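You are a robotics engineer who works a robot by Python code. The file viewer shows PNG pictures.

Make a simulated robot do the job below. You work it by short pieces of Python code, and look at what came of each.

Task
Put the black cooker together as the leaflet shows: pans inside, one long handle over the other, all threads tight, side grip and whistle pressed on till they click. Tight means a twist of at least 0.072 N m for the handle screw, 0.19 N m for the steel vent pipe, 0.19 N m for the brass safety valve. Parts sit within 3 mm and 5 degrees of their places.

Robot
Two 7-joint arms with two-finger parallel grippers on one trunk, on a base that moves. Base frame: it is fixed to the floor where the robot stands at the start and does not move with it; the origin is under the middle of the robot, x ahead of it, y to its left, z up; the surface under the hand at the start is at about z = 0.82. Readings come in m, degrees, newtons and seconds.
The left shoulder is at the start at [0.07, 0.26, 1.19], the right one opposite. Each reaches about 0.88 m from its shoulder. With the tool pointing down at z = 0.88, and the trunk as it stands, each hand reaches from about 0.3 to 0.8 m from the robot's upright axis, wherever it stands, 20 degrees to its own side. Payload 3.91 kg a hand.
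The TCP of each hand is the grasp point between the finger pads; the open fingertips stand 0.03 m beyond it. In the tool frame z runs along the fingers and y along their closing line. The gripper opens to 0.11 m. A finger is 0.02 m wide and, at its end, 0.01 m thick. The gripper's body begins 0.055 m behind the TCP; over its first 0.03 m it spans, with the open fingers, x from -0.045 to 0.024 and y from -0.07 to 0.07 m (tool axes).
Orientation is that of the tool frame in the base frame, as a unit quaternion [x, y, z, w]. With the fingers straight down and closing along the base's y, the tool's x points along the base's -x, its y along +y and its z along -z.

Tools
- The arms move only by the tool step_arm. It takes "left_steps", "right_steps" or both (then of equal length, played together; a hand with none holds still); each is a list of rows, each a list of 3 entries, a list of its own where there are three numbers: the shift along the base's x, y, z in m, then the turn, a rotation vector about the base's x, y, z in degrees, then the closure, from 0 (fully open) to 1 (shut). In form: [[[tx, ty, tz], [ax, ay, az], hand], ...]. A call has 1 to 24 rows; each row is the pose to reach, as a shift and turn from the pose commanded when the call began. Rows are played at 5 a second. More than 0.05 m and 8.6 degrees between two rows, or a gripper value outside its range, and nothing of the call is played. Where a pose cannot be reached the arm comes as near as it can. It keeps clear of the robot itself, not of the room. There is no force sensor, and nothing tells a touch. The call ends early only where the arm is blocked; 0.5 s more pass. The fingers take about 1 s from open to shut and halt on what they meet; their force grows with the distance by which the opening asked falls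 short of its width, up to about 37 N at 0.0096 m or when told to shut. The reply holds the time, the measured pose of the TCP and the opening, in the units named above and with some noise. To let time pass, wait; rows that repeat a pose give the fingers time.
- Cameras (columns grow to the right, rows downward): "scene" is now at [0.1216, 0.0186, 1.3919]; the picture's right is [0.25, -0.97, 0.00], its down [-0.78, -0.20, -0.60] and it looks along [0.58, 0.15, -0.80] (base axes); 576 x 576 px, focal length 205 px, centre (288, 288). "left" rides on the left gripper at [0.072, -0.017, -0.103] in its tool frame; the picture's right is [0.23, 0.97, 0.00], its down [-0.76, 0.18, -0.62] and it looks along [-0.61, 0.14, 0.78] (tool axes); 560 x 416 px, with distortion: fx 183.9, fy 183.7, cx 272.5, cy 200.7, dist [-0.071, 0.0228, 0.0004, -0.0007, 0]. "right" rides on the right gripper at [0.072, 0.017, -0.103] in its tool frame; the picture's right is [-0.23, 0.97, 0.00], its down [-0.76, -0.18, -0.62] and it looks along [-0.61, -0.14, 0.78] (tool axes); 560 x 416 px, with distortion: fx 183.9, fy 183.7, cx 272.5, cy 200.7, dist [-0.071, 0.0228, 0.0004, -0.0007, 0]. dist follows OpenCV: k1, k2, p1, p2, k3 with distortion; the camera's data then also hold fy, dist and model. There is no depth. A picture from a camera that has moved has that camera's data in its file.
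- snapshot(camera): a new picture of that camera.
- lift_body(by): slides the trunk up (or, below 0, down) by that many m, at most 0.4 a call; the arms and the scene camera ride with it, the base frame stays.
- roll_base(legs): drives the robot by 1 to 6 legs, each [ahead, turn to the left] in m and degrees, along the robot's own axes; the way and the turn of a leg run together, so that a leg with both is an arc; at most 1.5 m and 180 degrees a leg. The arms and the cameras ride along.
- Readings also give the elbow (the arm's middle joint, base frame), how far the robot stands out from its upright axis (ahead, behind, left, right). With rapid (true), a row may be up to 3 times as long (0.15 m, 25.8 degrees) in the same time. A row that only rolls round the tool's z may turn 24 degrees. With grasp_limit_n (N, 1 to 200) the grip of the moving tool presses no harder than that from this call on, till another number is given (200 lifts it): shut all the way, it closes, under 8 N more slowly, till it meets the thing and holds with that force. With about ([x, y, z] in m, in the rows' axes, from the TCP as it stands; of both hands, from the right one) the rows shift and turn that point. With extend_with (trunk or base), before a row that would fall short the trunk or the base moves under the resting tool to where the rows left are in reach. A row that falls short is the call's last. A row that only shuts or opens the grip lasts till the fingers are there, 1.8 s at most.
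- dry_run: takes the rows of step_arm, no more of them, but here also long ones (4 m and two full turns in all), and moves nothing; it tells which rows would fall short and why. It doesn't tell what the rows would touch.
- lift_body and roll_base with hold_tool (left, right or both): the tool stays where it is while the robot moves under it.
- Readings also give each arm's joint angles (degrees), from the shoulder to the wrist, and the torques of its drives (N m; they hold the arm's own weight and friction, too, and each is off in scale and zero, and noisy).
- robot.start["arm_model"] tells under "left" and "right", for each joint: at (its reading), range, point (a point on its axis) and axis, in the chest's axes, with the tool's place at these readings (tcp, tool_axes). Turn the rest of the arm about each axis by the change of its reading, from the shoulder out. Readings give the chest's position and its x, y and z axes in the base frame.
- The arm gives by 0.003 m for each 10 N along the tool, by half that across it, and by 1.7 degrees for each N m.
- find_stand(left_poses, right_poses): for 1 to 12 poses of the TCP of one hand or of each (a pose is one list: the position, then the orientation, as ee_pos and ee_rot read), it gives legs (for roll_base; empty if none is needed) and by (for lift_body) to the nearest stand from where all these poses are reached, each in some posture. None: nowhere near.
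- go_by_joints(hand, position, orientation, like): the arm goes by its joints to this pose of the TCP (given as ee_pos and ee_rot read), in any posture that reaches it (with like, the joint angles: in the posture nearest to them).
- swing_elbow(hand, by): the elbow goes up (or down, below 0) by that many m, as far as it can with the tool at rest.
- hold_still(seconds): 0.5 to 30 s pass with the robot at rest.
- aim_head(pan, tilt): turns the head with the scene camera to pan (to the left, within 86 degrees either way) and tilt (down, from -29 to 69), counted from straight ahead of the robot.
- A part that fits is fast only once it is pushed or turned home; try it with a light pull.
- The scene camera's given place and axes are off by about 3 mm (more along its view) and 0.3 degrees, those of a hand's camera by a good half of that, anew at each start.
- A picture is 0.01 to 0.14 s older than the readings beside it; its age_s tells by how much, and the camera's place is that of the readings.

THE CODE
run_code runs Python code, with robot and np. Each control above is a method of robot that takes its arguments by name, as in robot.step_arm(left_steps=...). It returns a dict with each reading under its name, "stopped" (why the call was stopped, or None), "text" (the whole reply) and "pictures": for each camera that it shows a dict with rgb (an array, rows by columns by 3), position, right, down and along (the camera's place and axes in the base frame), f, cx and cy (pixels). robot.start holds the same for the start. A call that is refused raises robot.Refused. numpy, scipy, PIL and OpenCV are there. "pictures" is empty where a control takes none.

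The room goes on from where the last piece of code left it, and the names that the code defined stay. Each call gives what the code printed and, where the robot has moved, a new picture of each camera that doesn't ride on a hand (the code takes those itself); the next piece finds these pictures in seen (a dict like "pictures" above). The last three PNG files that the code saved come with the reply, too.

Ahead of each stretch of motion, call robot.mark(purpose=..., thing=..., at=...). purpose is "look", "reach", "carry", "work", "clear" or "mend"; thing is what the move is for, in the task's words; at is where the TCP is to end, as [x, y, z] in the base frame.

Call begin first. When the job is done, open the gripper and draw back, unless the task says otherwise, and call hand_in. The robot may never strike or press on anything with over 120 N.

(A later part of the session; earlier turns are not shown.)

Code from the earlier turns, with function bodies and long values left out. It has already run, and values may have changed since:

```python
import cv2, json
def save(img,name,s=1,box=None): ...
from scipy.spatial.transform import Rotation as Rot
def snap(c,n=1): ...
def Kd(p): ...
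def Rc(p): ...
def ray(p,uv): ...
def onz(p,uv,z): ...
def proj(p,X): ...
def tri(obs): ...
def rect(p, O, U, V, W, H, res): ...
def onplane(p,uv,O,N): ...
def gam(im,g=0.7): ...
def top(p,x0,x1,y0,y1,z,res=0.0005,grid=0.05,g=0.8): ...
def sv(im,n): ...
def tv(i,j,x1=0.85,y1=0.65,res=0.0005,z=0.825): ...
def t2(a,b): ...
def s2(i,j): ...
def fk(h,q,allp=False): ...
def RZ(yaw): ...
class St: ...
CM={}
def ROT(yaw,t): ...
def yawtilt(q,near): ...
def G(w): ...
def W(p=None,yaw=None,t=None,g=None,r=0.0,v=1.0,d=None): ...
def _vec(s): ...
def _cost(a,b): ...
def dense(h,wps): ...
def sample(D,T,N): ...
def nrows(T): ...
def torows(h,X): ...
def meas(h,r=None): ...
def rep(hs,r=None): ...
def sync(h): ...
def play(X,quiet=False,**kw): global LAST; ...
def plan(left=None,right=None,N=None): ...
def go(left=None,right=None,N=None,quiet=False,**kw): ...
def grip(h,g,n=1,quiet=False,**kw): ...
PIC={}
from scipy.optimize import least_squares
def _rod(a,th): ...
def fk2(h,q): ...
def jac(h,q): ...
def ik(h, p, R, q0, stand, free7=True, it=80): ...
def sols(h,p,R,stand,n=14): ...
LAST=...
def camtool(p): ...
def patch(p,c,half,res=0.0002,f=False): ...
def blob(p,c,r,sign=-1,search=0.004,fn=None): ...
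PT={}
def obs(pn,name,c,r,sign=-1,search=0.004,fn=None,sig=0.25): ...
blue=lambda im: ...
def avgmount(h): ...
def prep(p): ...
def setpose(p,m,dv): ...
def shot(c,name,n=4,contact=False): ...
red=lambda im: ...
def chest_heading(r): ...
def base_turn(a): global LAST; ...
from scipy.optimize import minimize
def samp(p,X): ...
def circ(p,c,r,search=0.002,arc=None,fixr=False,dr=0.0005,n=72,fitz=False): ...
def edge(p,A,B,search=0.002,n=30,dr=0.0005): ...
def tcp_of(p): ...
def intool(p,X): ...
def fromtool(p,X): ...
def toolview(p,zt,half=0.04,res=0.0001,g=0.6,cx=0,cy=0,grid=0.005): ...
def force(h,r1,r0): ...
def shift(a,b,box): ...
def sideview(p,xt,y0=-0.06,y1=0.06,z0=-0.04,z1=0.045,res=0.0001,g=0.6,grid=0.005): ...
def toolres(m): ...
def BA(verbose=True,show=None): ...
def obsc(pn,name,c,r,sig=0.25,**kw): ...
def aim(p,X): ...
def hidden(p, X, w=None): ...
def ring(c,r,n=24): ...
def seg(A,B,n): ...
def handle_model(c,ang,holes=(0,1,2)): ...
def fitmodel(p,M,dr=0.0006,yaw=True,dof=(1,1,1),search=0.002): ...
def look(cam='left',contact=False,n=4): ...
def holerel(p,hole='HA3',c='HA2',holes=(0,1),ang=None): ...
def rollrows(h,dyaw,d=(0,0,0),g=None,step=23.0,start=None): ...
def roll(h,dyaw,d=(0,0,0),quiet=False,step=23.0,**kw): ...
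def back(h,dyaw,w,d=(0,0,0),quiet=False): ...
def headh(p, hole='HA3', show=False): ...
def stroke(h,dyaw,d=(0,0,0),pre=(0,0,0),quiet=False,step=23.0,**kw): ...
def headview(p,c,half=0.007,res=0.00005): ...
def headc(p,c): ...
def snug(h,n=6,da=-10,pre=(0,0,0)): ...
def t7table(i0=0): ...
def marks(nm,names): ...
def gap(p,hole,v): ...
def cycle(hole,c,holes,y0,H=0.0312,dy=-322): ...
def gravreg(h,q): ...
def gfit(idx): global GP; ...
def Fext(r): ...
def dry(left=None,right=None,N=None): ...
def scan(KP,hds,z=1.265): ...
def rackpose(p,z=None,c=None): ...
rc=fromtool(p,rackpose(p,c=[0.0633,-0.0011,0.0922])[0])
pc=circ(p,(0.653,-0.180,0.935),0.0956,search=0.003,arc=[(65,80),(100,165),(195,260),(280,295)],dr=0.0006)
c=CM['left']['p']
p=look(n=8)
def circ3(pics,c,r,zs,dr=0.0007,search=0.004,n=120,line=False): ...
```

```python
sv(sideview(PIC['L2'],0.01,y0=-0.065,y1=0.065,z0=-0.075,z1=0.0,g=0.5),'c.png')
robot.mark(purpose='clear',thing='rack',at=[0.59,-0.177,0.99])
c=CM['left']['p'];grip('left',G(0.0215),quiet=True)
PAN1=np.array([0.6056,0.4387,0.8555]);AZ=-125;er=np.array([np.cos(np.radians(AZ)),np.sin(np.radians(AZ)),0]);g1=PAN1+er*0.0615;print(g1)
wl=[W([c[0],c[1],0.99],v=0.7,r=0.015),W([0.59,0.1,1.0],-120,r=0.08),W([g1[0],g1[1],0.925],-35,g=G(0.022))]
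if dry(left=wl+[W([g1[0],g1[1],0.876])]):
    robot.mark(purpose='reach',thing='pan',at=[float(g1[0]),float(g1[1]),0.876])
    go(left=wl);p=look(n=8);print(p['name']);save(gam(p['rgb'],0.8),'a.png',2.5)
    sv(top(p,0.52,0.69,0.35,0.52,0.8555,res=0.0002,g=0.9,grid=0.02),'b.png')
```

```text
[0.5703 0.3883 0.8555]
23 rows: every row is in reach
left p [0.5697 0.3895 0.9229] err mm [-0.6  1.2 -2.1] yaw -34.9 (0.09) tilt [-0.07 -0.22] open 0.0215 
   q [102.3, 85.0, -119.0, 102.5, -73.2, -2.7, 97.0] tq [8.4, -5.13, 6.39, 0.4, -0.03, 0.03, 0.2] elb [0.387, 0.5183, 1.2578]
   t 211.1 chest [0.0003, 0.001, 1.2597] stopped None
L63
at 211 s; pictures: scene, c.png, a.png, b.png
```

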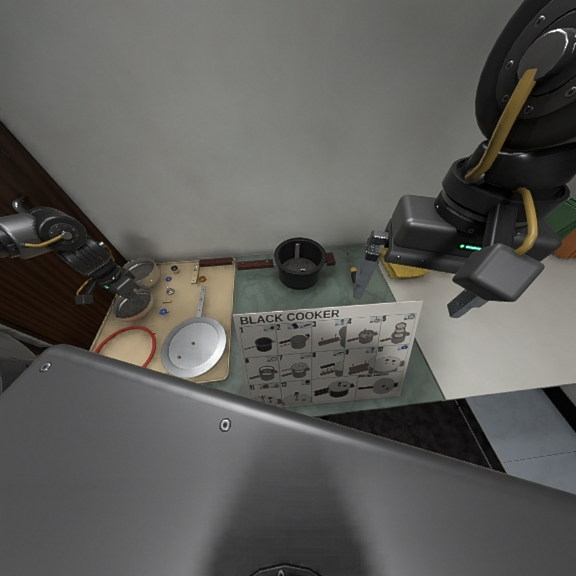

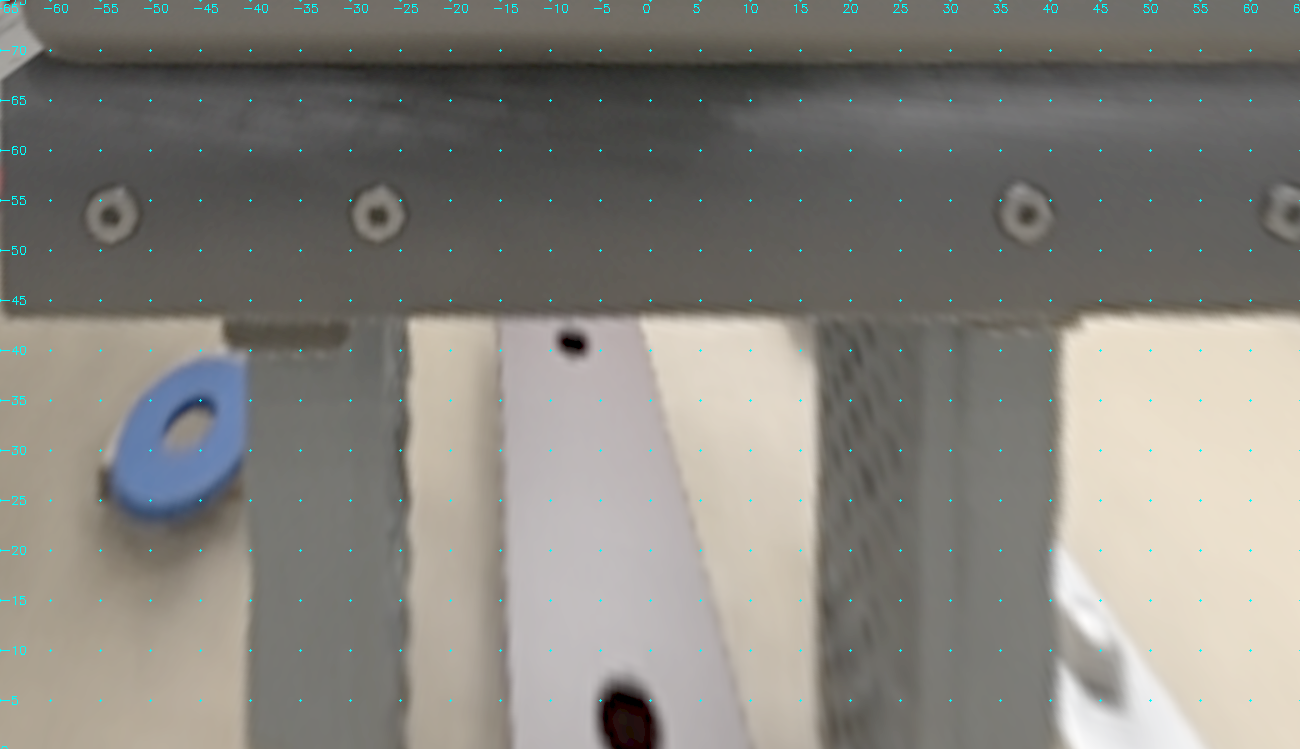

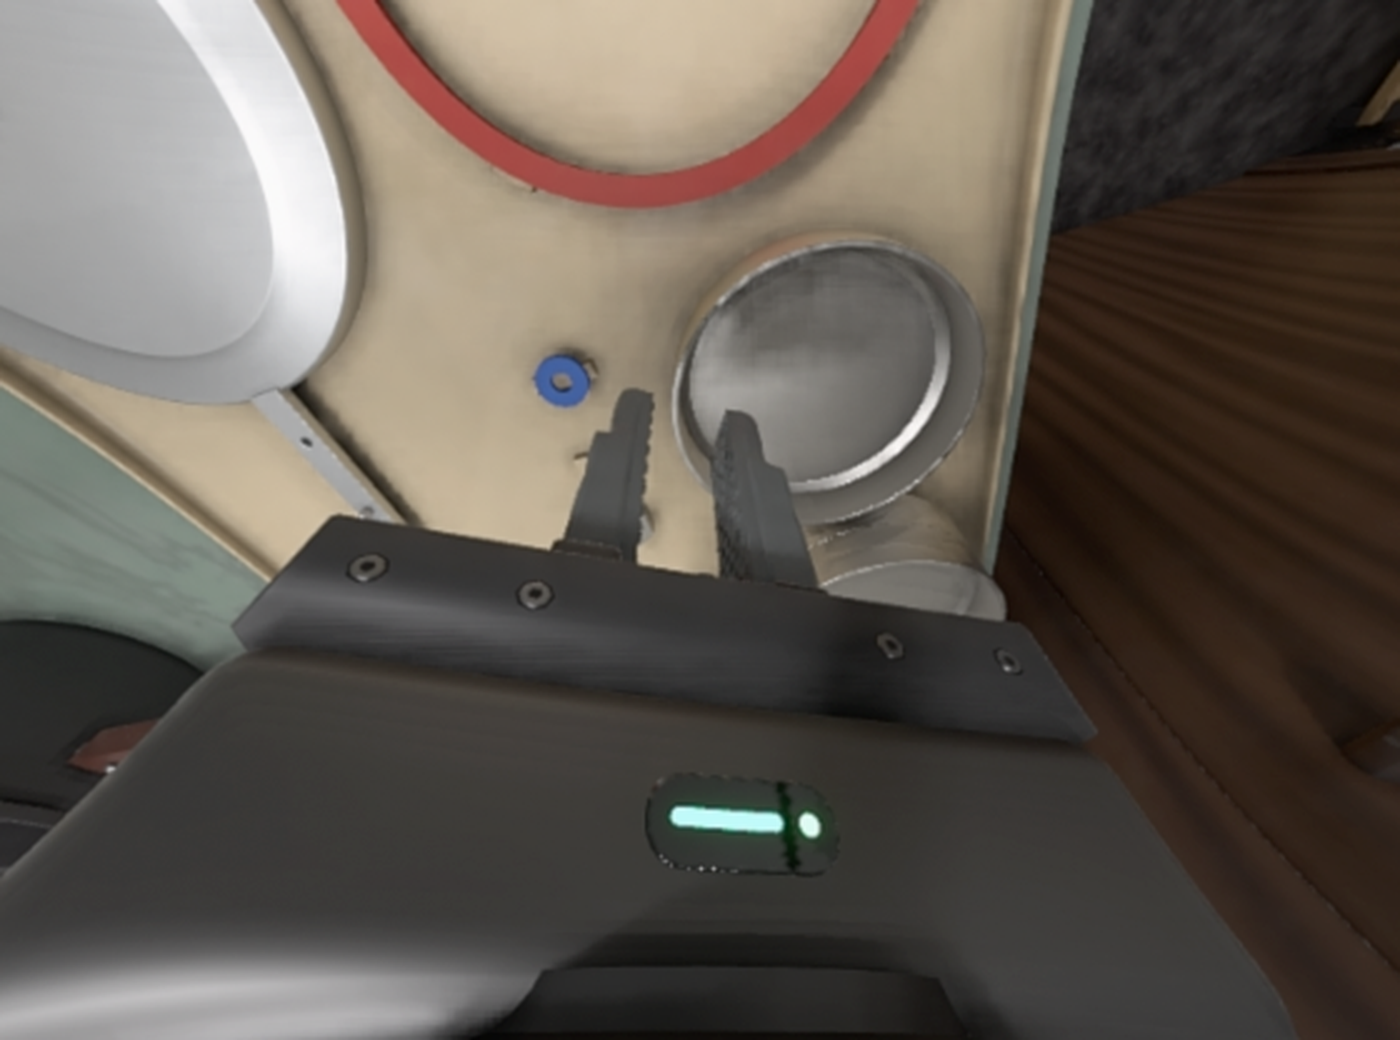

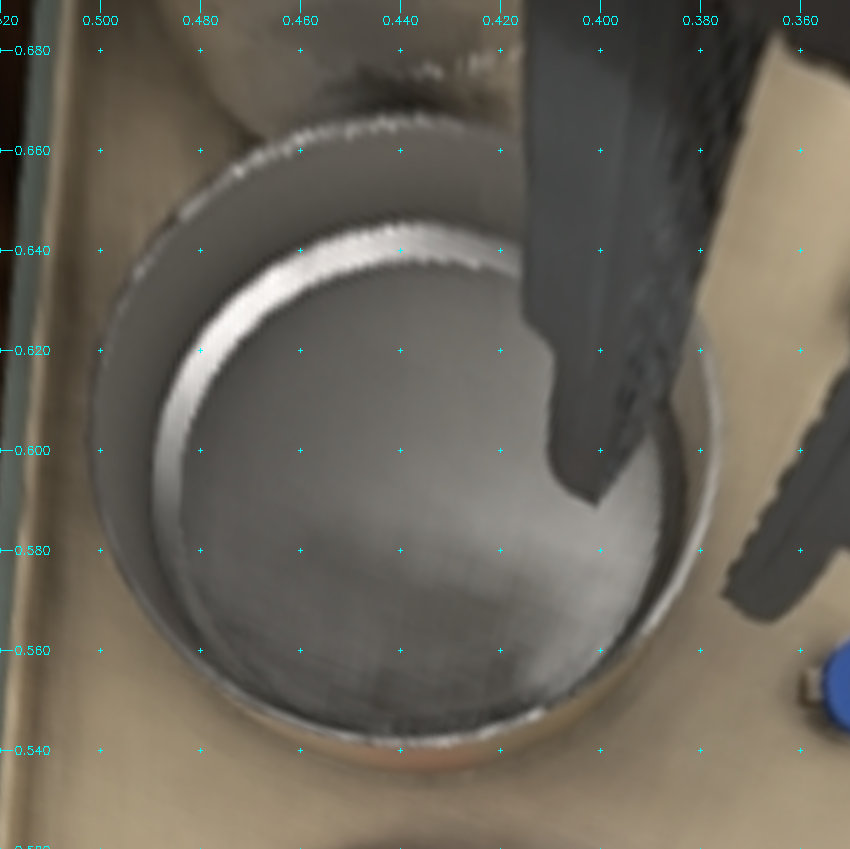

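```python
nm=p['name'];obs(nm,'w1',PT['w1'],.012,1,0.005,blue,0.4);marks(nm,['lt1']);BA(show=[nm])
f1=circ3(['L1','L56','L57',nm],PAN1,0.0622,[0.852,0.856],dr=0.0005,line=True);print(f1)
f0=circ3([nm],f1[1],0.0622,[f1[1][2]],dr=0.0005,line=True);print(f0)
PAN1=f1[1];g1=PAN1+er*f1[2];a=aim(p,[g1[0],g1[1],PAN1[2]+0.0225]);print(a)
go(left=[W([a[0],a[1],0.90],r=0.005,v=0.6),W(a,v=0.4)],quiet=True)
p=look();save(gam(p['rgb'],0.8),'a.png',5,(200,60,480,260));rep(['left'])
f=circ3([p['name']],PAN1,f1[2],[PAN1[2]],dr=0.0005,line=True);print(f,intool(p,f[1]))
```

```text
lt1 (array([0.5367, 0.207 , 0.8404]), np.float64(0.0022), np.float64(3.74)) 
cost 31.2 {'left': array([-1.15, -1.13,  1.03,  0.19,  0.4 , -1.26]), 'right': array([ 0.,  0.,  0., -0., -0., -0.]), 'scene': array([ 0.87, -0.96, -0.81,  2.6 ,  1.62,  0.96])}
L63 dv [ 0.77 -0.05  0.52 -0.16 -0.12  0.02] rms px 0.14 []
(np.float64(2.66), array([0.6053, 0.4387, 0.8547]), np.float64(0.0624))
(np.float64(4.24), array([0.5296, 0.4226, 0.9795]), np.float64(0.017))
[0.569  0.3869 0.8786]
left p [0.5705 0.3894 0.8758] err mm [ 1.5  2.5 -2.8] yaw -34.9 (0.09) tilt [-0.03 -0.11] open 0.0215 
   q [94.8, 82.4, -121.7, 99.5, -63.1, -3.8, 96.1] tq [9.7, -2.88, 5.71, 0.78, 0.03, -0.02, 0.14] elb [0.4013, 0.5118, 1.2498]
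   t 212.3 chest [0.0004, 0.0008, 1.2597] stopped None
(np.float64(7.69), array([0.5011, 0.417 , 0.978 ]), np.float64(0.0003)) [ 0.0727 -0.0169 -0.1022]
at 212 s; pictures: scene, a.png
```

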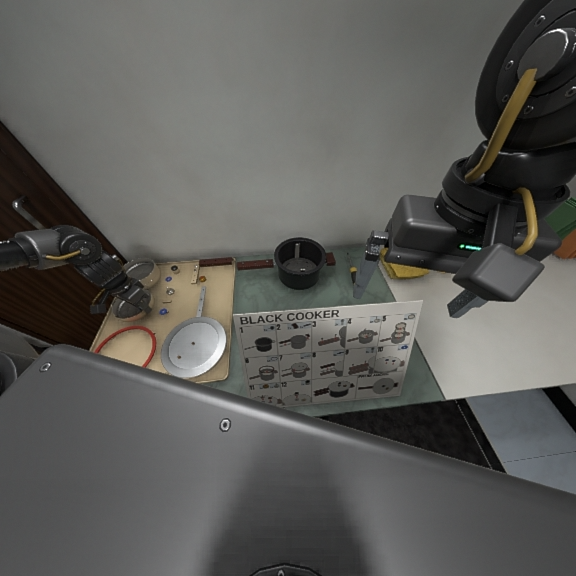

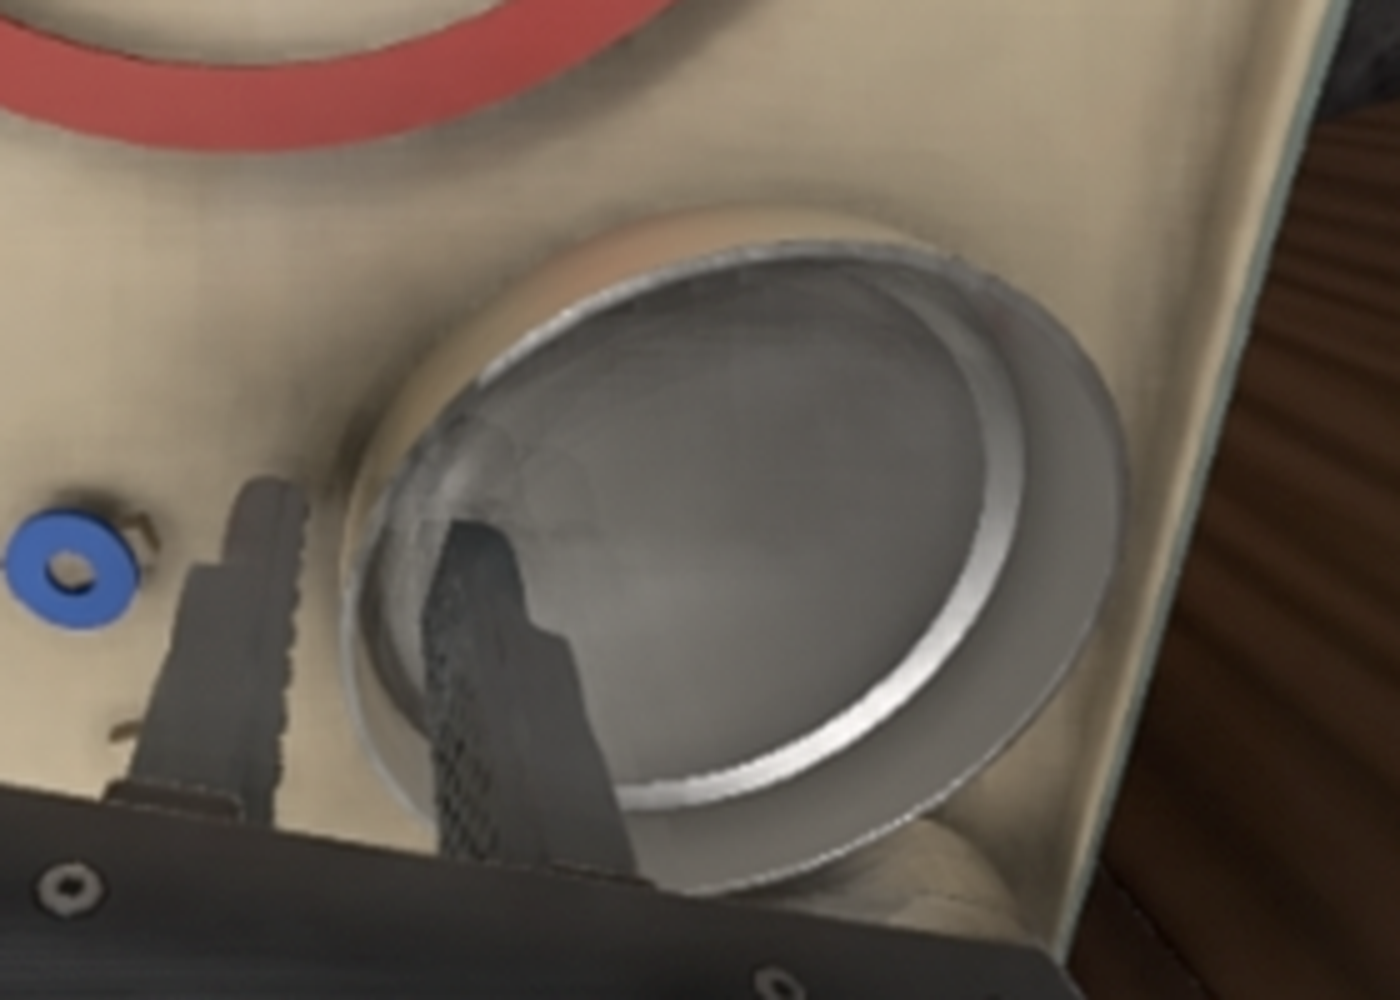

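```python
def rimfit(p,c,r,dr=0.0005,line=True,tilt=False,n=160,mask=None,scales=(3,1.7,1),N0=None):
    a=np.linspace(0,2*np.pi,n,endpoint=False);E0=np.stack([np.cos(a),np.sin(a),0*a],1);c=np.array(c,float)
    m=~hidden(p,c+E0*r)
    if mask is not None: m&=mask(c+E0*r,np.degrees(a))
    E0=E0[m]
    def sc(x,dr):
        C=c+x[:3]*1e-3;e=Rot.from_rotvec(np.radians([x[3],x[4],0])).apply(E0) if tilt else E0
        if line: v=2*samp(p,C+e*r)-samp(p,C+e*(r+dr*2))-samp(p,C+e*(r-dr*2))
        else: v=samp(p,C+e*(r+dr))-samp(p,C+e*(r-dr))
        return -np.sqrt(np.linalg.norm(v,axis=1)+0.3).mean()+1e-3*(x[3:]**2).sum()
    k=5 if tilt else 3;x0=np.zeros(k)
    for d in scales:
        s=minimize(sc,x0,args=(d*dr,),method='Nelder-Mead',options=dict(xatol=0.03,fatol=1e-5,initial_simplex=np.vstack([x0,x0+np.eye(k)*d*dr*1e3])));x0=s.x
    return c+x0[:3]*1e-3,round(-s.fun,2),np.round(x0[3:],2),m.sum()
f=rimfit(p,PAN1,0.0624);print(f,intool(p,f[0]))
grip('left',1.0)
p=look();Pp=p;f=rimfit(p,PAN1,0.0624,tilt=True);print(f,intool(p,f[0]));PT_pan=intool(p,f[0])
```

```text
(array([0.6062, 0.4405, 0.8552]), np.float64(2.21), array([], dtype=float64), np.int64(137)) [0.0002 0.0623 0.0209]
left p [0.5704 0.3888 0.8774] err mm [ 1.4  1.9 -1.2] yaw -35.0 (-0.02) tilt [-0.1  -0.33] open 0.0025 
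   q [94.8, 82.5, -121.6, 99.7, -63.3, -3.9, 96.2] tq [8.61, -3.19, 6.1, -0.12, -0.01, 0.06, 0.2] elb [0.4002, 0.5121, 1.251]
   t 213.1 chest [0.0004, 0.0008, 1.2597] stopped None
(array([0.6042, 0.4391, 0.8556]), np.float64(2.57), array([-0.18,  1.12]), np.int64(117)) [0.0015 0.061  0.0219]
at 213 s; pictures: scene
```

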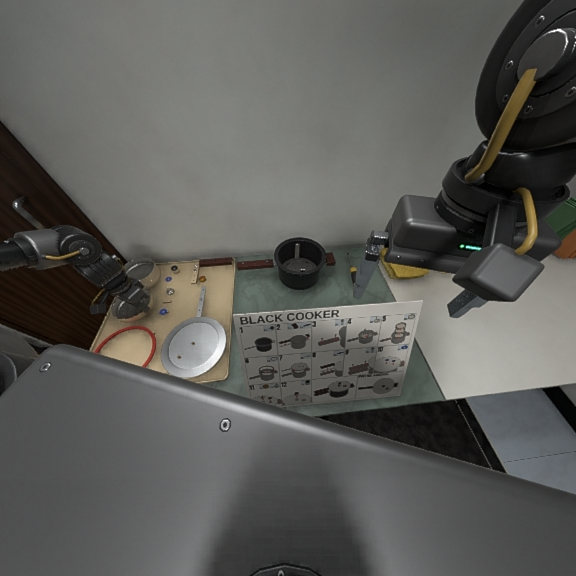

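```python
POT=np.array([0.6526,-0.181,0.935])
def over_pot(toolpt,yaw,z): return POT*[1,1,0]+[0,0,z]-RZ(yaw).apply(np.array(toolpt)*[1,1,0])
robot.mark(purpose='carry',thing='pan',at=[0.657,-0.12,0.888])
c=CM['left']['p'];hp=over_pot(PT_pan,-184.7,1.0)+[-0.001,-0.001,0.001]
wl=[W([c[0],c[1],0.93],v=0.6,r=0.02),W([0.575,0.25,1.005],-80,r=0.08),W([0.635,-0.02,1.005],-170,r=0.05),W(hp,-184.7)]
if dry(left=wl+[W([hp[0],hp[1],0.886])]):
    go(left=wl);p=look(n=8);print(p['name']);save(gam(p['rgb'],0.6),'a.png',2.5)
    f=rimfit(p,fromtool(p,PT_pan),0.0624,tilt=True);print(f,intool(p,f[0]))
    sv(top(p,0.53,0.77,-0.30,-0.06,0.935,res=0.00025,g=0.6,grid=0.02),'b.png')
```

```text
25 rows: every row is in reach
left p [ 0.6537 -0.1217  0.9994] err mm [-1.4 -0.7 -1.6] yaw -184.9 (-0.23) tilt [-0.23 -0.1 ] open 0.0025 
   q [103.6, 8.5, -124.3, 64.1, -65.8, 25.7, -12.7] tq [25.29, -0.62, 5.24, -3.05, 0.25, -0.01, 0.24] elb [0.5247, 0.0785, 1.3345]
   t 218.1 chest [0.002, 0.0004, 1.2593] stopped None
L66
(array([ 0.6516, -0.182 ,  0.9769]), np.float64(4.78), array([ 0.22, -0.33]), np.int64(118)) [0.003  0.0608 0.0229]
at 218 s; pictures: scene, a.png, b.png
```

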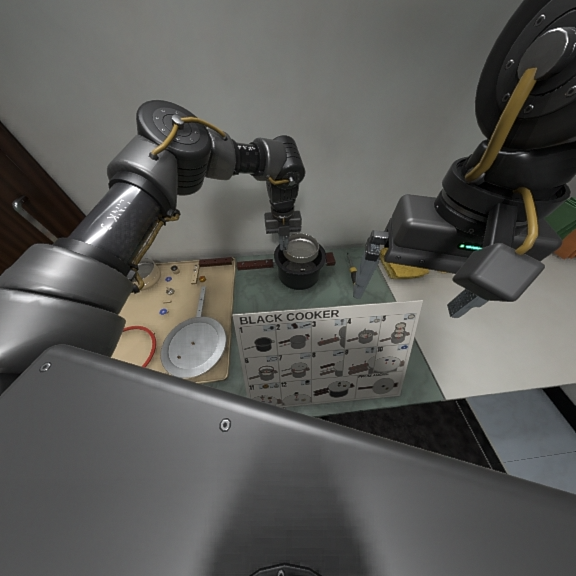

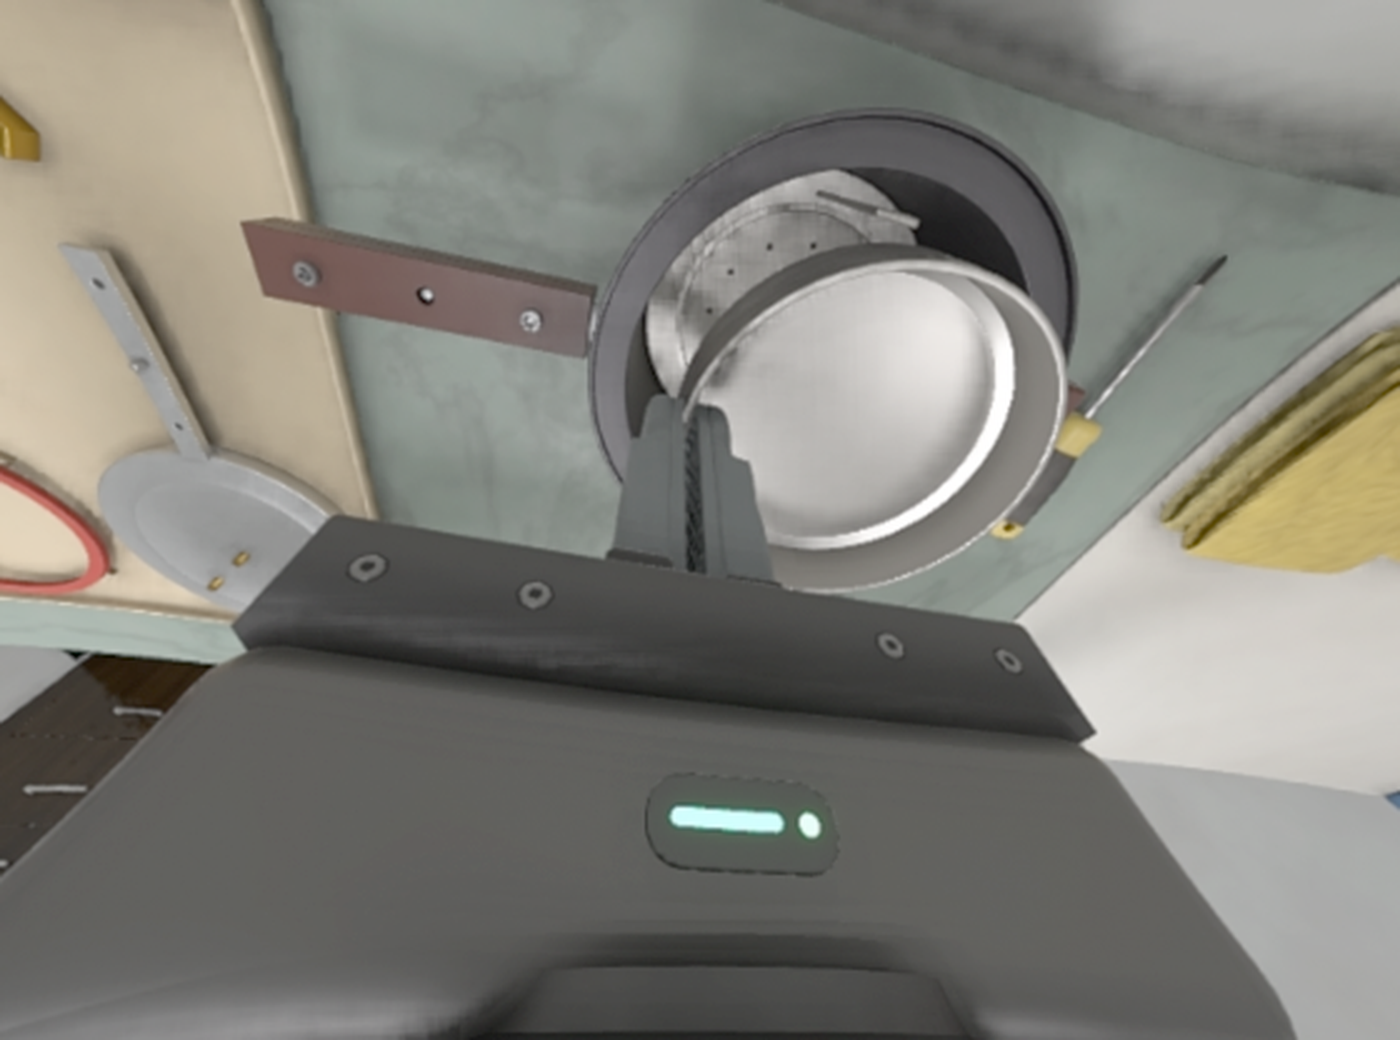

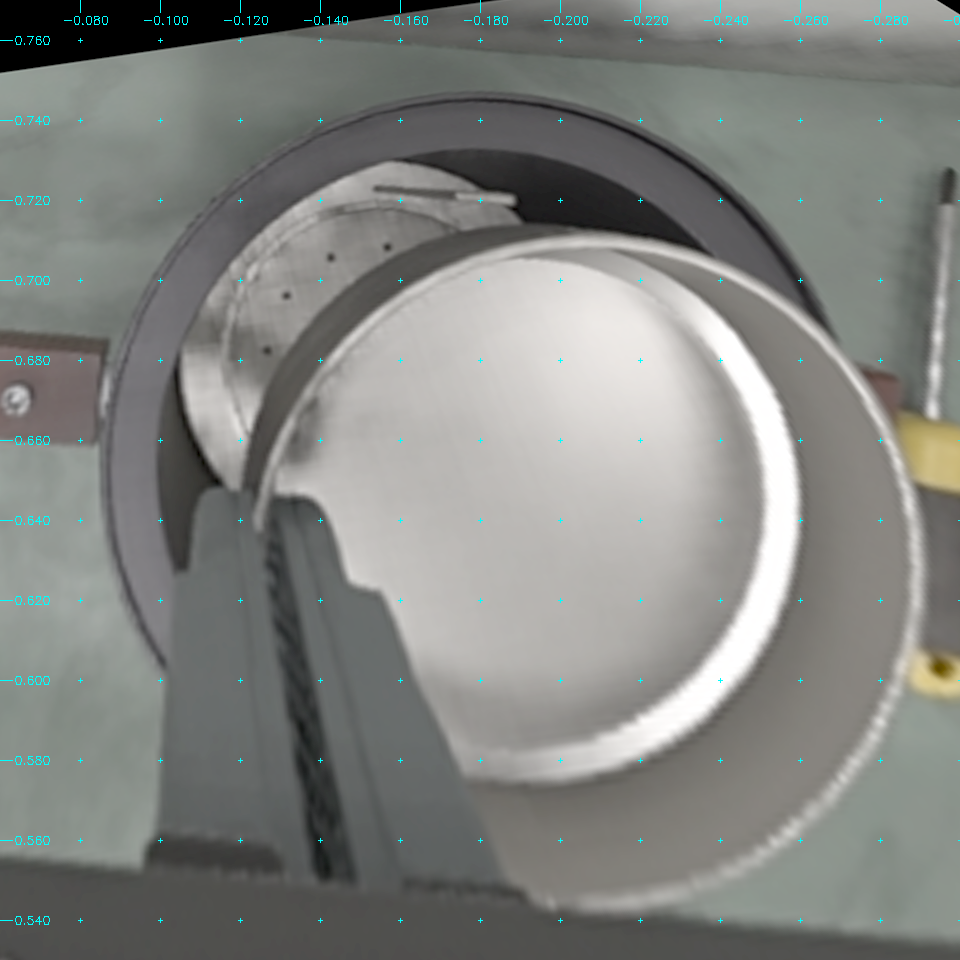

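```python
def potfit(p,arc):
    a=circ(p,POT,0.0956,search=0.003,arc=arc,fixr=True,dr=0.0006);b=circ(p,POT-[0,0,0.004],0.0820,search=0.003,arc=arc,fixr=True,dr=0.0006);return a,b
print(potfit(p,[(-50,80),(100,115)]));print(circ(p,POT,0.0956,search=0.003,arc=[(-50,80),(100,115)],dr=0.0006))
print('rack',circ(p,(0.6526,-0.1815,0.8355),0.0792,search=0.003,arc=[(-35,5),(60,100)],fixr=True,dr=0.0006),circ(p,(0.6526,-0.1815,0.8355),0.0606,search=0.003,arc=[(-15,90)],fixr=True,dr=0.0006))
for k,ang in enumerate([-4.3,25.7,55.7]): 
    e=np.array([np.cos(np.radians(ang)),np.sin(np.radians(ang)),0]);X=blob(p,np.array([0.6526,-0.1815,0.8355])+0.045*e,0.0016)[1];print(X-0.045*e)
```

```text
((array([ 0.6499, -0.1824,  0.935 ]), 0.0956, np.float64(2.976731479018649)), (array([ 0.6509, -0.1805,  0.931 ]), 0.082, np.float64(3.189439603695825)))
(array([ 0.6503, -0.1815,  0.935 ]), np.float64(0.09473412703288837), np.float64(3.077761291074191))
rack (array([ 0.6521, -0.1818,  0.8355]), 0.0792, np.float64(3.0855526309818058)) (array([ 0.6523, -0.1816,  0.8355]), 0.0606, np.float64(2.511681216098561))
[ 0.6523 -0.1811  0.8355]
[ 0.6525 -0.1815  0.8355]
[ 0.6525 -0.1815  0.8355]
at 218 s; pictures: none, as the robot has not moved
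```

```python
a=aim(p,tcp_of(p)+[0.0004,0.0004,0]);dz=a[2]-tcp_of(p)[2];print(Fext(LAST))
go(left=[W([a[0],a[1],0.985],v=0.4,r=0.004),W([a[0],a[1],0.90],v=0.45,r=0.003),W([a[0],a[1],0.8885+dz],v=0.15)]);print(Fext(LAST))
p=look(n=8);print(p['name']);save(gam(p['rgb'],0.6),'a.png',2.5)
f=rimfit(p,fromtool(p,[0.003,0.0608,0.0229]),0.0624,tilt=True,mask=lambda X,a:(a>100)&(a<290));print(f,intool(p,f[0]))
```

```text
(array([ 0.1802, -0.5001,  1.7625]), np.float64(0.004575870584852509))
left p [ 0.6569 -0.1192  0.8885] err mm [ 1.4  1.4 -1.4] yaw -184.8 (-0.11) tilt [-0.23 -0.1 ] open 0.0025 
   q [91.5, 6.3, -126.8, 56.0, -58.9, 20.7, -14.7] tq [25.37, -0.81, 4.24, -2.55, 0.22, 0.07, 0.21] elb [0.5246, 0.06, 1.2526]
   t 220.1 chest [0.002, 0.0002, 1.2593] stopped None
(array([-0.0063, -0.3251,  0.8039]), np.float64(-0.02545549692084767))
L67
(array([ 0.6568, -0.1769,  0.8659]), np.float64(3.38), array([-1.84,  0.72]), np.int64(52)) [0.0048 0.0578 0.0225]
at 220 s; pictures: scene, a.png
```

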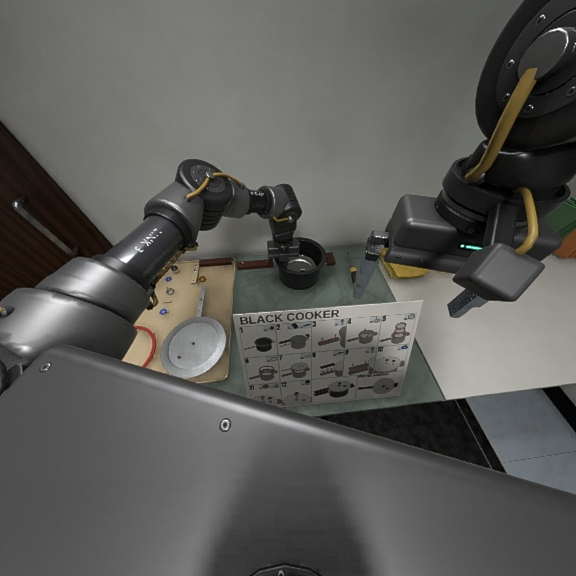

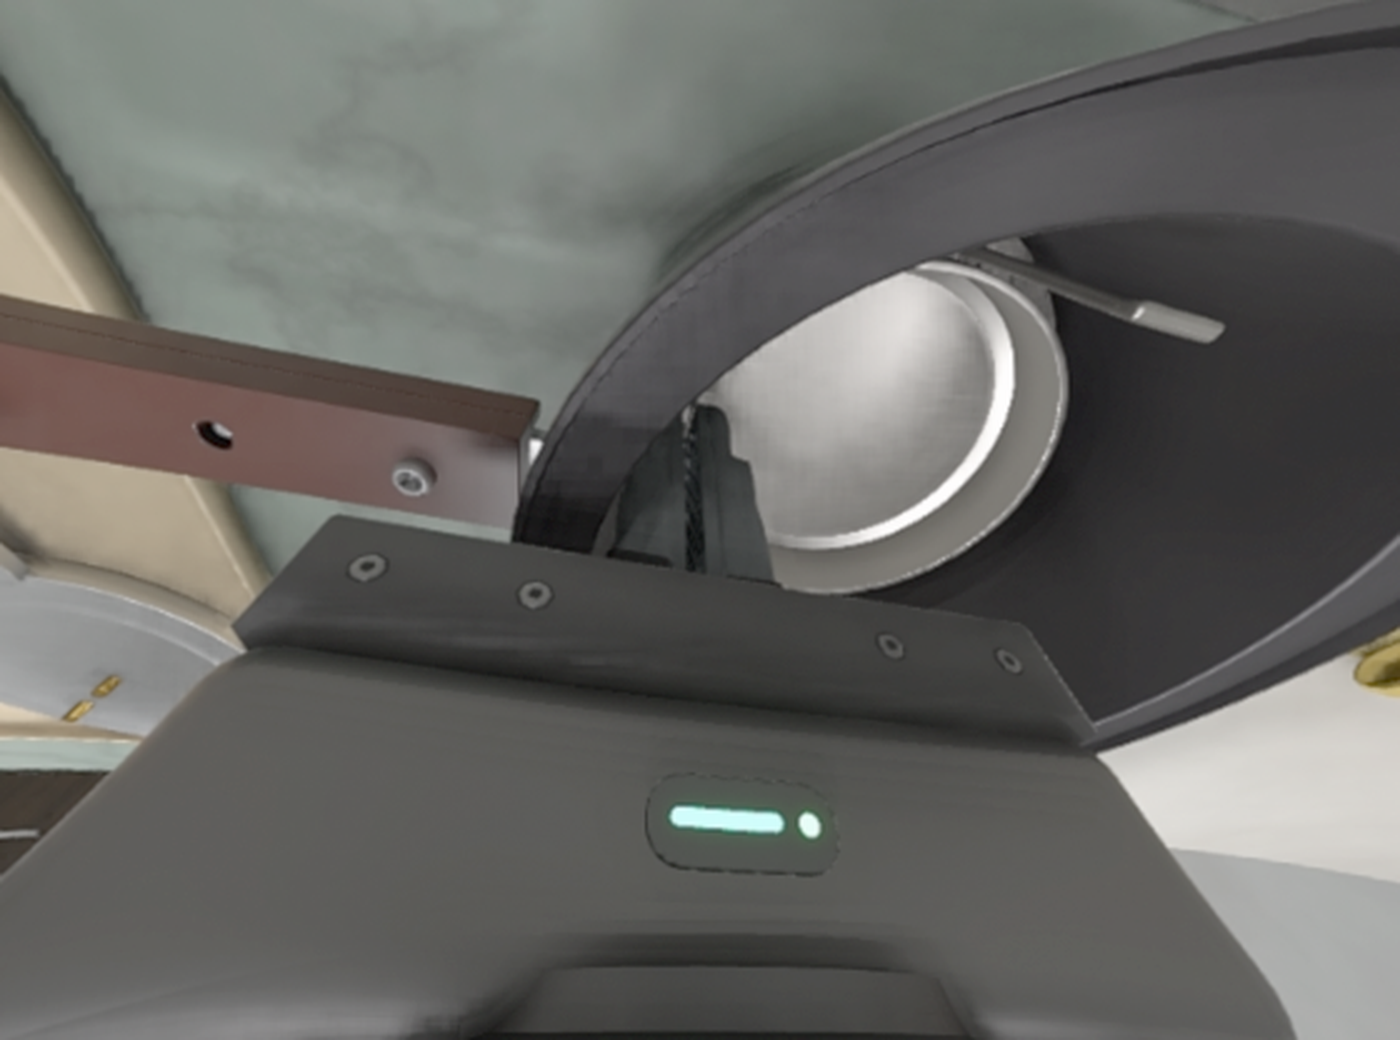

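```python
HAng=85.6;PT['HA2']=np.array([0.6655,-0.0115,0.9054]);PT['HA1']=PT['HA2']-0.045*np.array([0.0767,0.997,0]);PT['HA3']=2*PT['HA2']-PT['HA1']
def potrel(p):
    X,N=handle_model(PT['HA2'],HAng,(1,));a,b=ring(POT-[0,0,0.004],0.082,90);return fitmodel(p,(X,N),search=0.003,yaw=False)
for n in ['L66','L67']:
    q=PIC[n];T,dy,s,k=potrel(q);print(n,T(PT['HA2']),s,k,'pan',fromtool(q,[0.003,0.0608,0.0229]),'pan-HA2',fromtool(q,[0.003,0.0608,0.0229])-T(PT['HA2']))
print(potfit(p,[(-40,95)]))
print(shift(PIC['L66'],p,(330,130,410,225)))
```

```text
L66 [ 0.6649 -0.0129  0.905 ] 3.0234160637872654 180 pan [ 0.6516 -0.182   0.9769] pan-HA2 [-0.0133 -0.1691  0.0719]
L67 [ 0.6656 -0.0105  0.9036] 3.5667723782585234 134 pan [ 0.6548 -0.1798  0.8655] pan-HA2 [-0.0108 -0.1693 -0.038 ]
((array([ 0.6502, -0.1784,  0.935 ]), 0.0956, np.float64(2.128252106103648)), (array([ 0.6528, -0.1799,  0.931 ]), 0.082, np.float64(2.535179289185242)))
[-0.09 -0.1 ]
at 220 s; pictures: none, as the robot has not moved
```

```python
go(left=[W(d=[-0.001,0,-0.0015],v=0.05)]);print(Fext(LAST))
robot.mark(purpose='clear',thing='pan',at=[0.656,-0.122,0.99])
grip('left',G(0.0065),quiet=True)
c=CM['left']['p'];go(left=[W([c[0],c[1]-0.0005,0.91],v=0.3,r=0.004),W([c[0],c[1]-0.002,0.985],v=0.7)])
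p=look(n=8);print(p['name']);save(gam(p['rgb'],0.6),'a.png',5,(220,20,480,250))
print(potfit(p,[(-50,80),(170,260)]));print(rimfit(p,[0.6526,-0.181,0.8652],0.0624,mask=lambda X,a:(a>140)|(a<20)))
print('rack',circ(p,(0.6526,-0.1815,0.8355),0.0792,search=0.003,arc=[(-35,0)],fixr=True,dr=0.0006))
sv(top(p,0.56,0.75,-0.28,-0.08,0.8652,res=0.0002,g=0.6,grid=0.02),'b.png')
```

```text
left p [ 0.6564 -0.1201  0.8882] err mm [ 1.9  0.5 -0.2] yaw -184.8 (-0.11) tilt [-0.35 -0.21] open 0.0025 
   q [91.5, 6.4, -126.7, 56.4, -58.8, 20.5, -14.5] tq [24.62, -0.98, 4.43, -2.65, 0.19, 0.01, 0.23] elb [0.5253, 0.0599, 1.2503]
   t 220.5 chest [0.002, 0.0002, 1.2593] stopped None
(array([ 0.1737, -0.3004, -0.095 ]), np.float64(-0.005412862259321138))
left p [ 0.6566 -0.1215  0.9835] err mm [ 2.1  1.1 -1.5] yaw -184.8 (-0.11) tilt [-0.34  0.13] open 0.0071 
   q [101.2, 8.4, -123.1, 62.3, -66.2, 24.3, -13.9] tq [24.68, -1.2, 4.26, -2.52, 0.0, 0.13, 0.17] elb [0.5255, 0.0726, 1.3166]
   t 222.8 chest [0.002, 0.0003, 1.2592] stopped None
L68
((array([ 0.6522, -0.1755,  0.935 ]), 0.0956, np.float64(2.274938930113135)), (array([ 0.6528, -0.1772,  0.931 ]), 0.082, np.float64(2.796219618917382)))
(array([ 0.6535, -0.1817,  0.8677]), np.float64(2.96), array([], dtype=float64), np.int64(89))
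rack (array([ 0.6537, -0.1804,  0.8355]), 0.0792, np.float64(4.483563713082481))
at 223 s; pictures: scene, a.png, b.png
```

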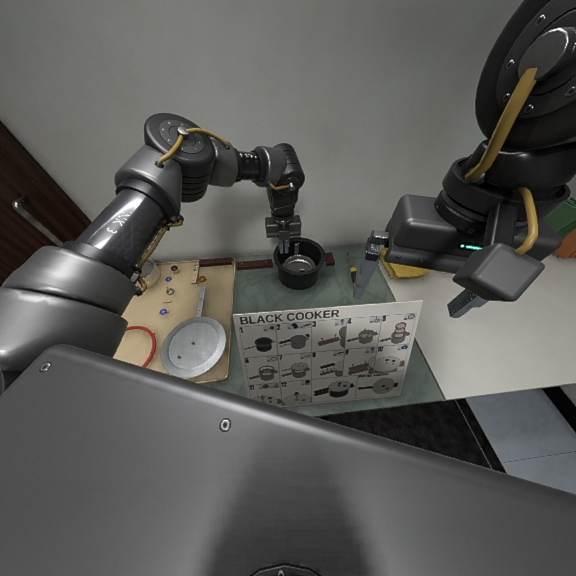

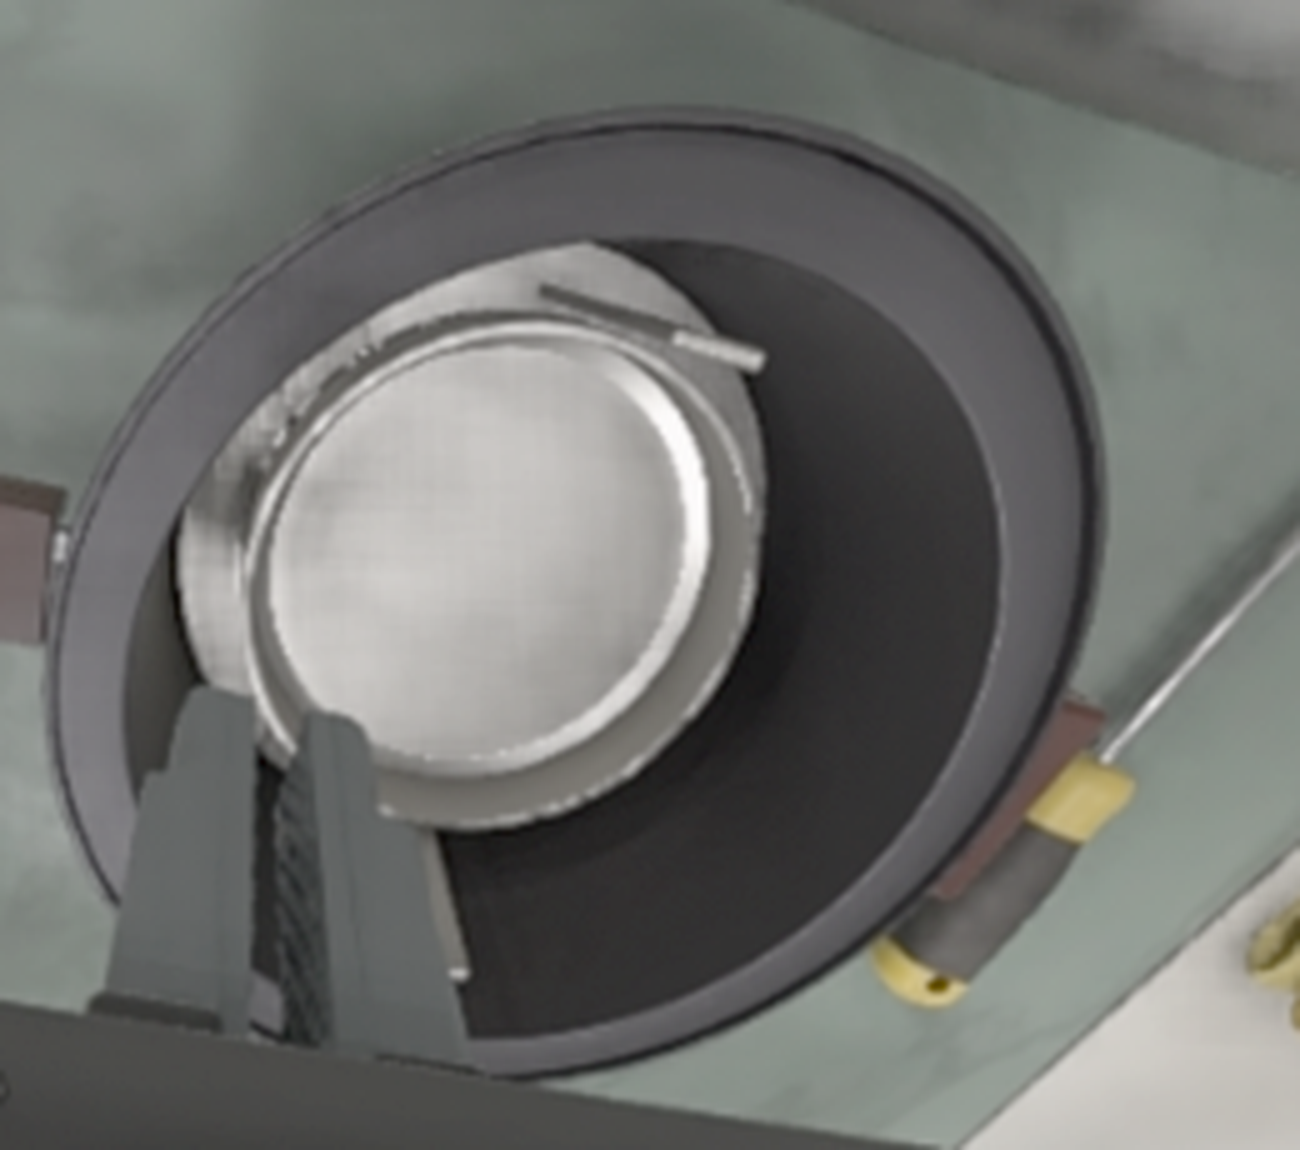

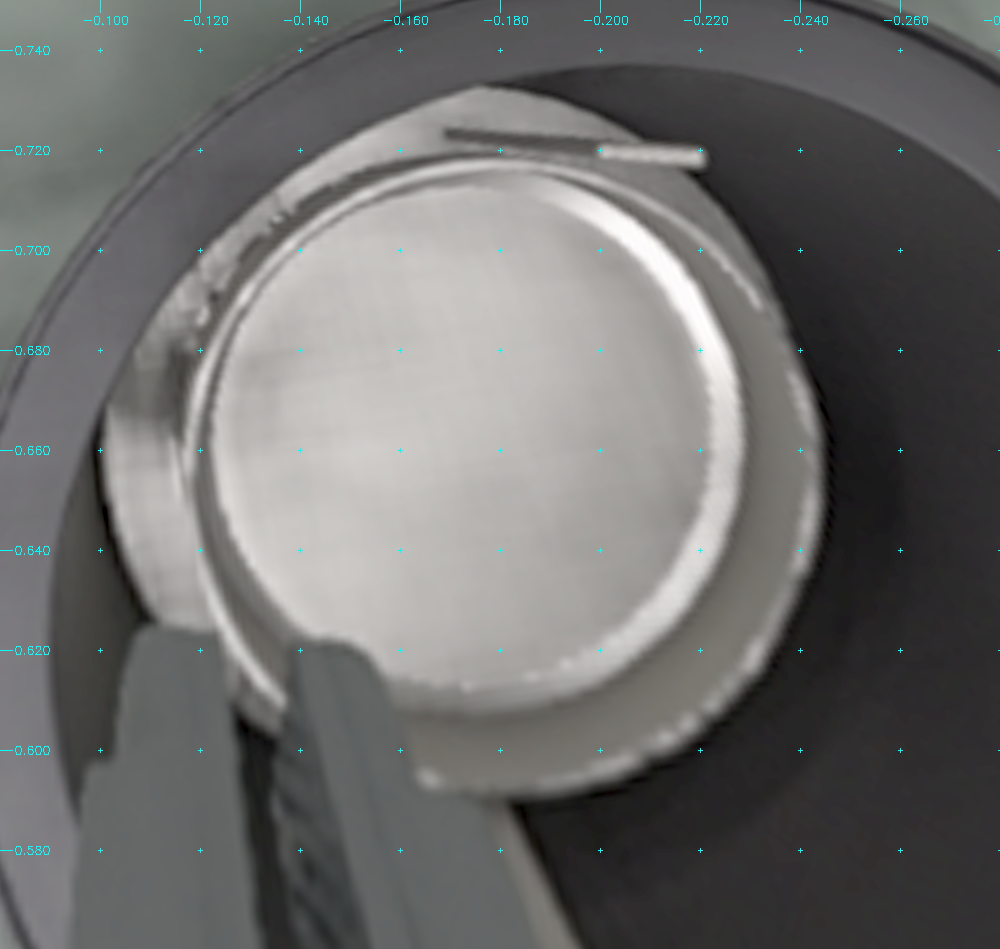

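```python
def prof(p,c,z,arc,r0=0.076,r1=0.102):
    rs=np.arange(r0,r1,0.00025);a=np.radians(np.linspace(*arc,15));out=[]
    for r in rs: out.append(samp(p,np.array([c[0],c[1],z])+r*np.stack([np.cos(a),np.sin(a),0*a],1)).mean())
    return rs,np.array(out)
for n,arcs in [('L61',[(65,80),(100,165),(195,260),(280,295)]),('L68',[(-180,-100),(-70,80),(100,120)]),('L62',[(105,160),(200,255)])]:
    q=PIC[n]
    for z in [0.927,0.931,0.935]:
        r0={'L61':0.0800*(1.125-z)/(1.125-0.935)}.get(n,0.082)
        best=max((circ(q,[0.653,-0.180,z],rr,search=0.003,arc=arcs,dr=0.0005) for rr in [0.080,0.082,0.084]),key=lambda t:t[2])
        print(n,z,'inner',best[0],round(best[1],4),round(best[2],2),'cam',q['position'])
```

```text
L61 0.927 inner [ 0.653  -0.1823  0.927 ] 0.0801 5.45 cam [ 0.6638 -0.167   1.1241]
L61 0.931 inner [ 0.6556 -0.1819  0.931 ] 0.08 4.25 cam [ 0.6638 -0.167   1.1241]
L61 0.935 inner [ 0.6545 -0.1826  0.935 ] 0.0775 4.77 cam [ 0.6638 -0.167   1.1241]
L68 0.927 inner [ 0.6514 -0.1789  0.927 ] 0.0836 2.65 cam [ 0.7298 -0.1099  1.0862]
L68 0.931 inner [ 0.6533 -0.1772  0.931 ] 0.0815 2.67 cam [ 0.7298 -0.1099  1.0862]
L68 0.935 inner [ 0.6553 -0.1754  0.935 ] 0.0794 2.7 cam [ 0.7298 -0.1099  1.0862]
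L62 0.927 inner [ 0.6505 -0.1814  0.927 ] 0.0842 3.22 cam [ 0.6629 -0.1663  1.0305]
L62 0.931 inner [ 0.651  -0.1808  0.931 ] 0.081 3.27 cam [ 0.6629 -0.1663  1.0305]
L62 0.935 inner [ 0.6514 -0.1802  0.935 ] 0.0777 3.32 cam [ 0.6629 -0.1663  1.0305]
at 223 s; pictures: none, as the robot has not moved
```

```python
def edgepts(p,c,r,arcs,kind='edge',w=0.0025,step=3,dr=0.0005):
    P=[]
    for a0,a1 in arcs:
        for a in np.radians(np.arange(a0,a1,step)):
            e=np.array([np.cos(a),np.sin(a),0]);t=np.array([-e[1],e[0],0]);off=np.arange(-w,w,0.00005);X=np.array(c)+np.outer(r+off,e)
            if hidden(p,X[[0,-1]]).any(): continue
            f=lambda Y:np.mean([samp(p,Y+t*s).mean(1) for s in(-0.0012,0,0.0012)],0)
            g={'up':lambda:f(X+e*dr)-f(X-e*dr),'down':lambda:f(X-e*dr)-f(X+e*dr),'edge':lambda:np.abs(f(X+e*dr)-f(X-e*dr)),'bright':lambda:2*f(X)-f(X+2*e*dr)-f(X-2*e*dr),'dark':lambda:-2*f(X)+f(X+2*e*dr)+f(X-2*e*dr)}[kind]()
            k=g.argmax()
            if 0<k<len(g)-1: P.append(X[k])
    return np.array(P)
def cfit(P,r=None):
    c0=P.mean(0)[:2]*0+POT[:2] if np.linalg.norm(P.mean(0)[:2]-POT[:2])<0.12 else P.mean(0)[:2]
    s=least_squares(lambda x:(np.linalg.norm(P[:,:2]-x[:2],axis=1)-(r or x[2]))/0.0002,np.r_[c0,0.07],loss='cauchy');res=s.fun*0.2
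    return np.round(s.x[:2],4),round(r or s.x[2],4),'mad %.2f n %d'%(np.median(np.abs(res)),len(P))
def overlay(p,z,Ps,box=(0.54,0.76,-0.29,-0.07),res=0.0003):
    im=top(p,*box,z,res=res,g=0.6,grid=0)
    for P in Ps:
        for X in P:
            Y=onz(p,proj(p,X)[0],z);cv2.circle(im,(int(round((box[3]-Y[1])/res)),int(round((box[1]-Y[0])/res))),1,(255,0,0),-1)
    return im
q=PIC['L68'];A=edgepts(q,(0.6524,-0.178,0.929),0.0825,[(-175,0),(80,120)],'up');B=edgepts(q,(0.655,-0.1807,0.8652),0.0625,[(-185,130)],'bright');C=edgepts(q,(0.6537,-0.1804,0.8355),0.0792,[(-40,-3),(75,115)],'down');D=edgepts(q,(0.6524,-0.178,0.935),0.0956,[(-60,120)],'up')
print('L68 flange',cfit(A),'pan',cfit(B),'rack',cfit(C),cfit(C,0.0792),'lip',cfit(D));i1=overlay(q,0.929,[A,B,C,D])
q=PIC['L62'];A=edgepts(q,(0.6508,-0.181,0.929),0.0825,[(85,170),(185,285)],'up');C=edgepts(q,(0.6529,-0.1817,0.8355),0.0792,[(70,165),(185,300)],'down');print('L62 flange',cfit(A),'rack',cfit(C));i2=overlay(q,0.929,[A,C])
q=PIC['L61'];A=edgepts(q,(0.652,-0.182,0.929),0.0825,[(70,160),(195,300)],'up',w=0.002);C=edgepts(q,(0.653,-0.182,0.9292),0.0792,[(70,160),(195,300)],'down',w=0.002);print('L61 flange',cfit(A),'rack',cfit(C))
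sv(np.hstack([i1,i2]),'a.png')
```

```text
L68 flange (array([ 0.6526, -0.1779]), np.float64(0.0825), 'mad 0.06 n 64') pan (array([ 0.6549, -0.1799]), np.float64(0.0624), 'mad 0.14 n 98') rack (array([ 0.6537, -0.1791]), np.float64(0.0796), 'mad 0.09 n 24') (array([ 0.6544, -0.1783]), 0.0792, 'mad 0.21 n 24') lip (array([ 0.6529, -0.1782]), np.float64(0.095), 'mad 0.36 n 59')
L62 flange (array([ 0.6509, -0.1812]), np.float64(0.0827), 'mad 0.07 n 51') rack (array([ 0.6528, -0.1816]), np.float64(0.0791), 'mad 0.10 n 71')
L61 flange (array([ 0.6509, -0.1819]), np.float64(0.0826), 'mad 0.06 n 64') rack (array([ 0.6531, -0.1821]), np.float64(0.0792), 'mad 0.06 n 65')
at 223 s; pictures: a.png
```

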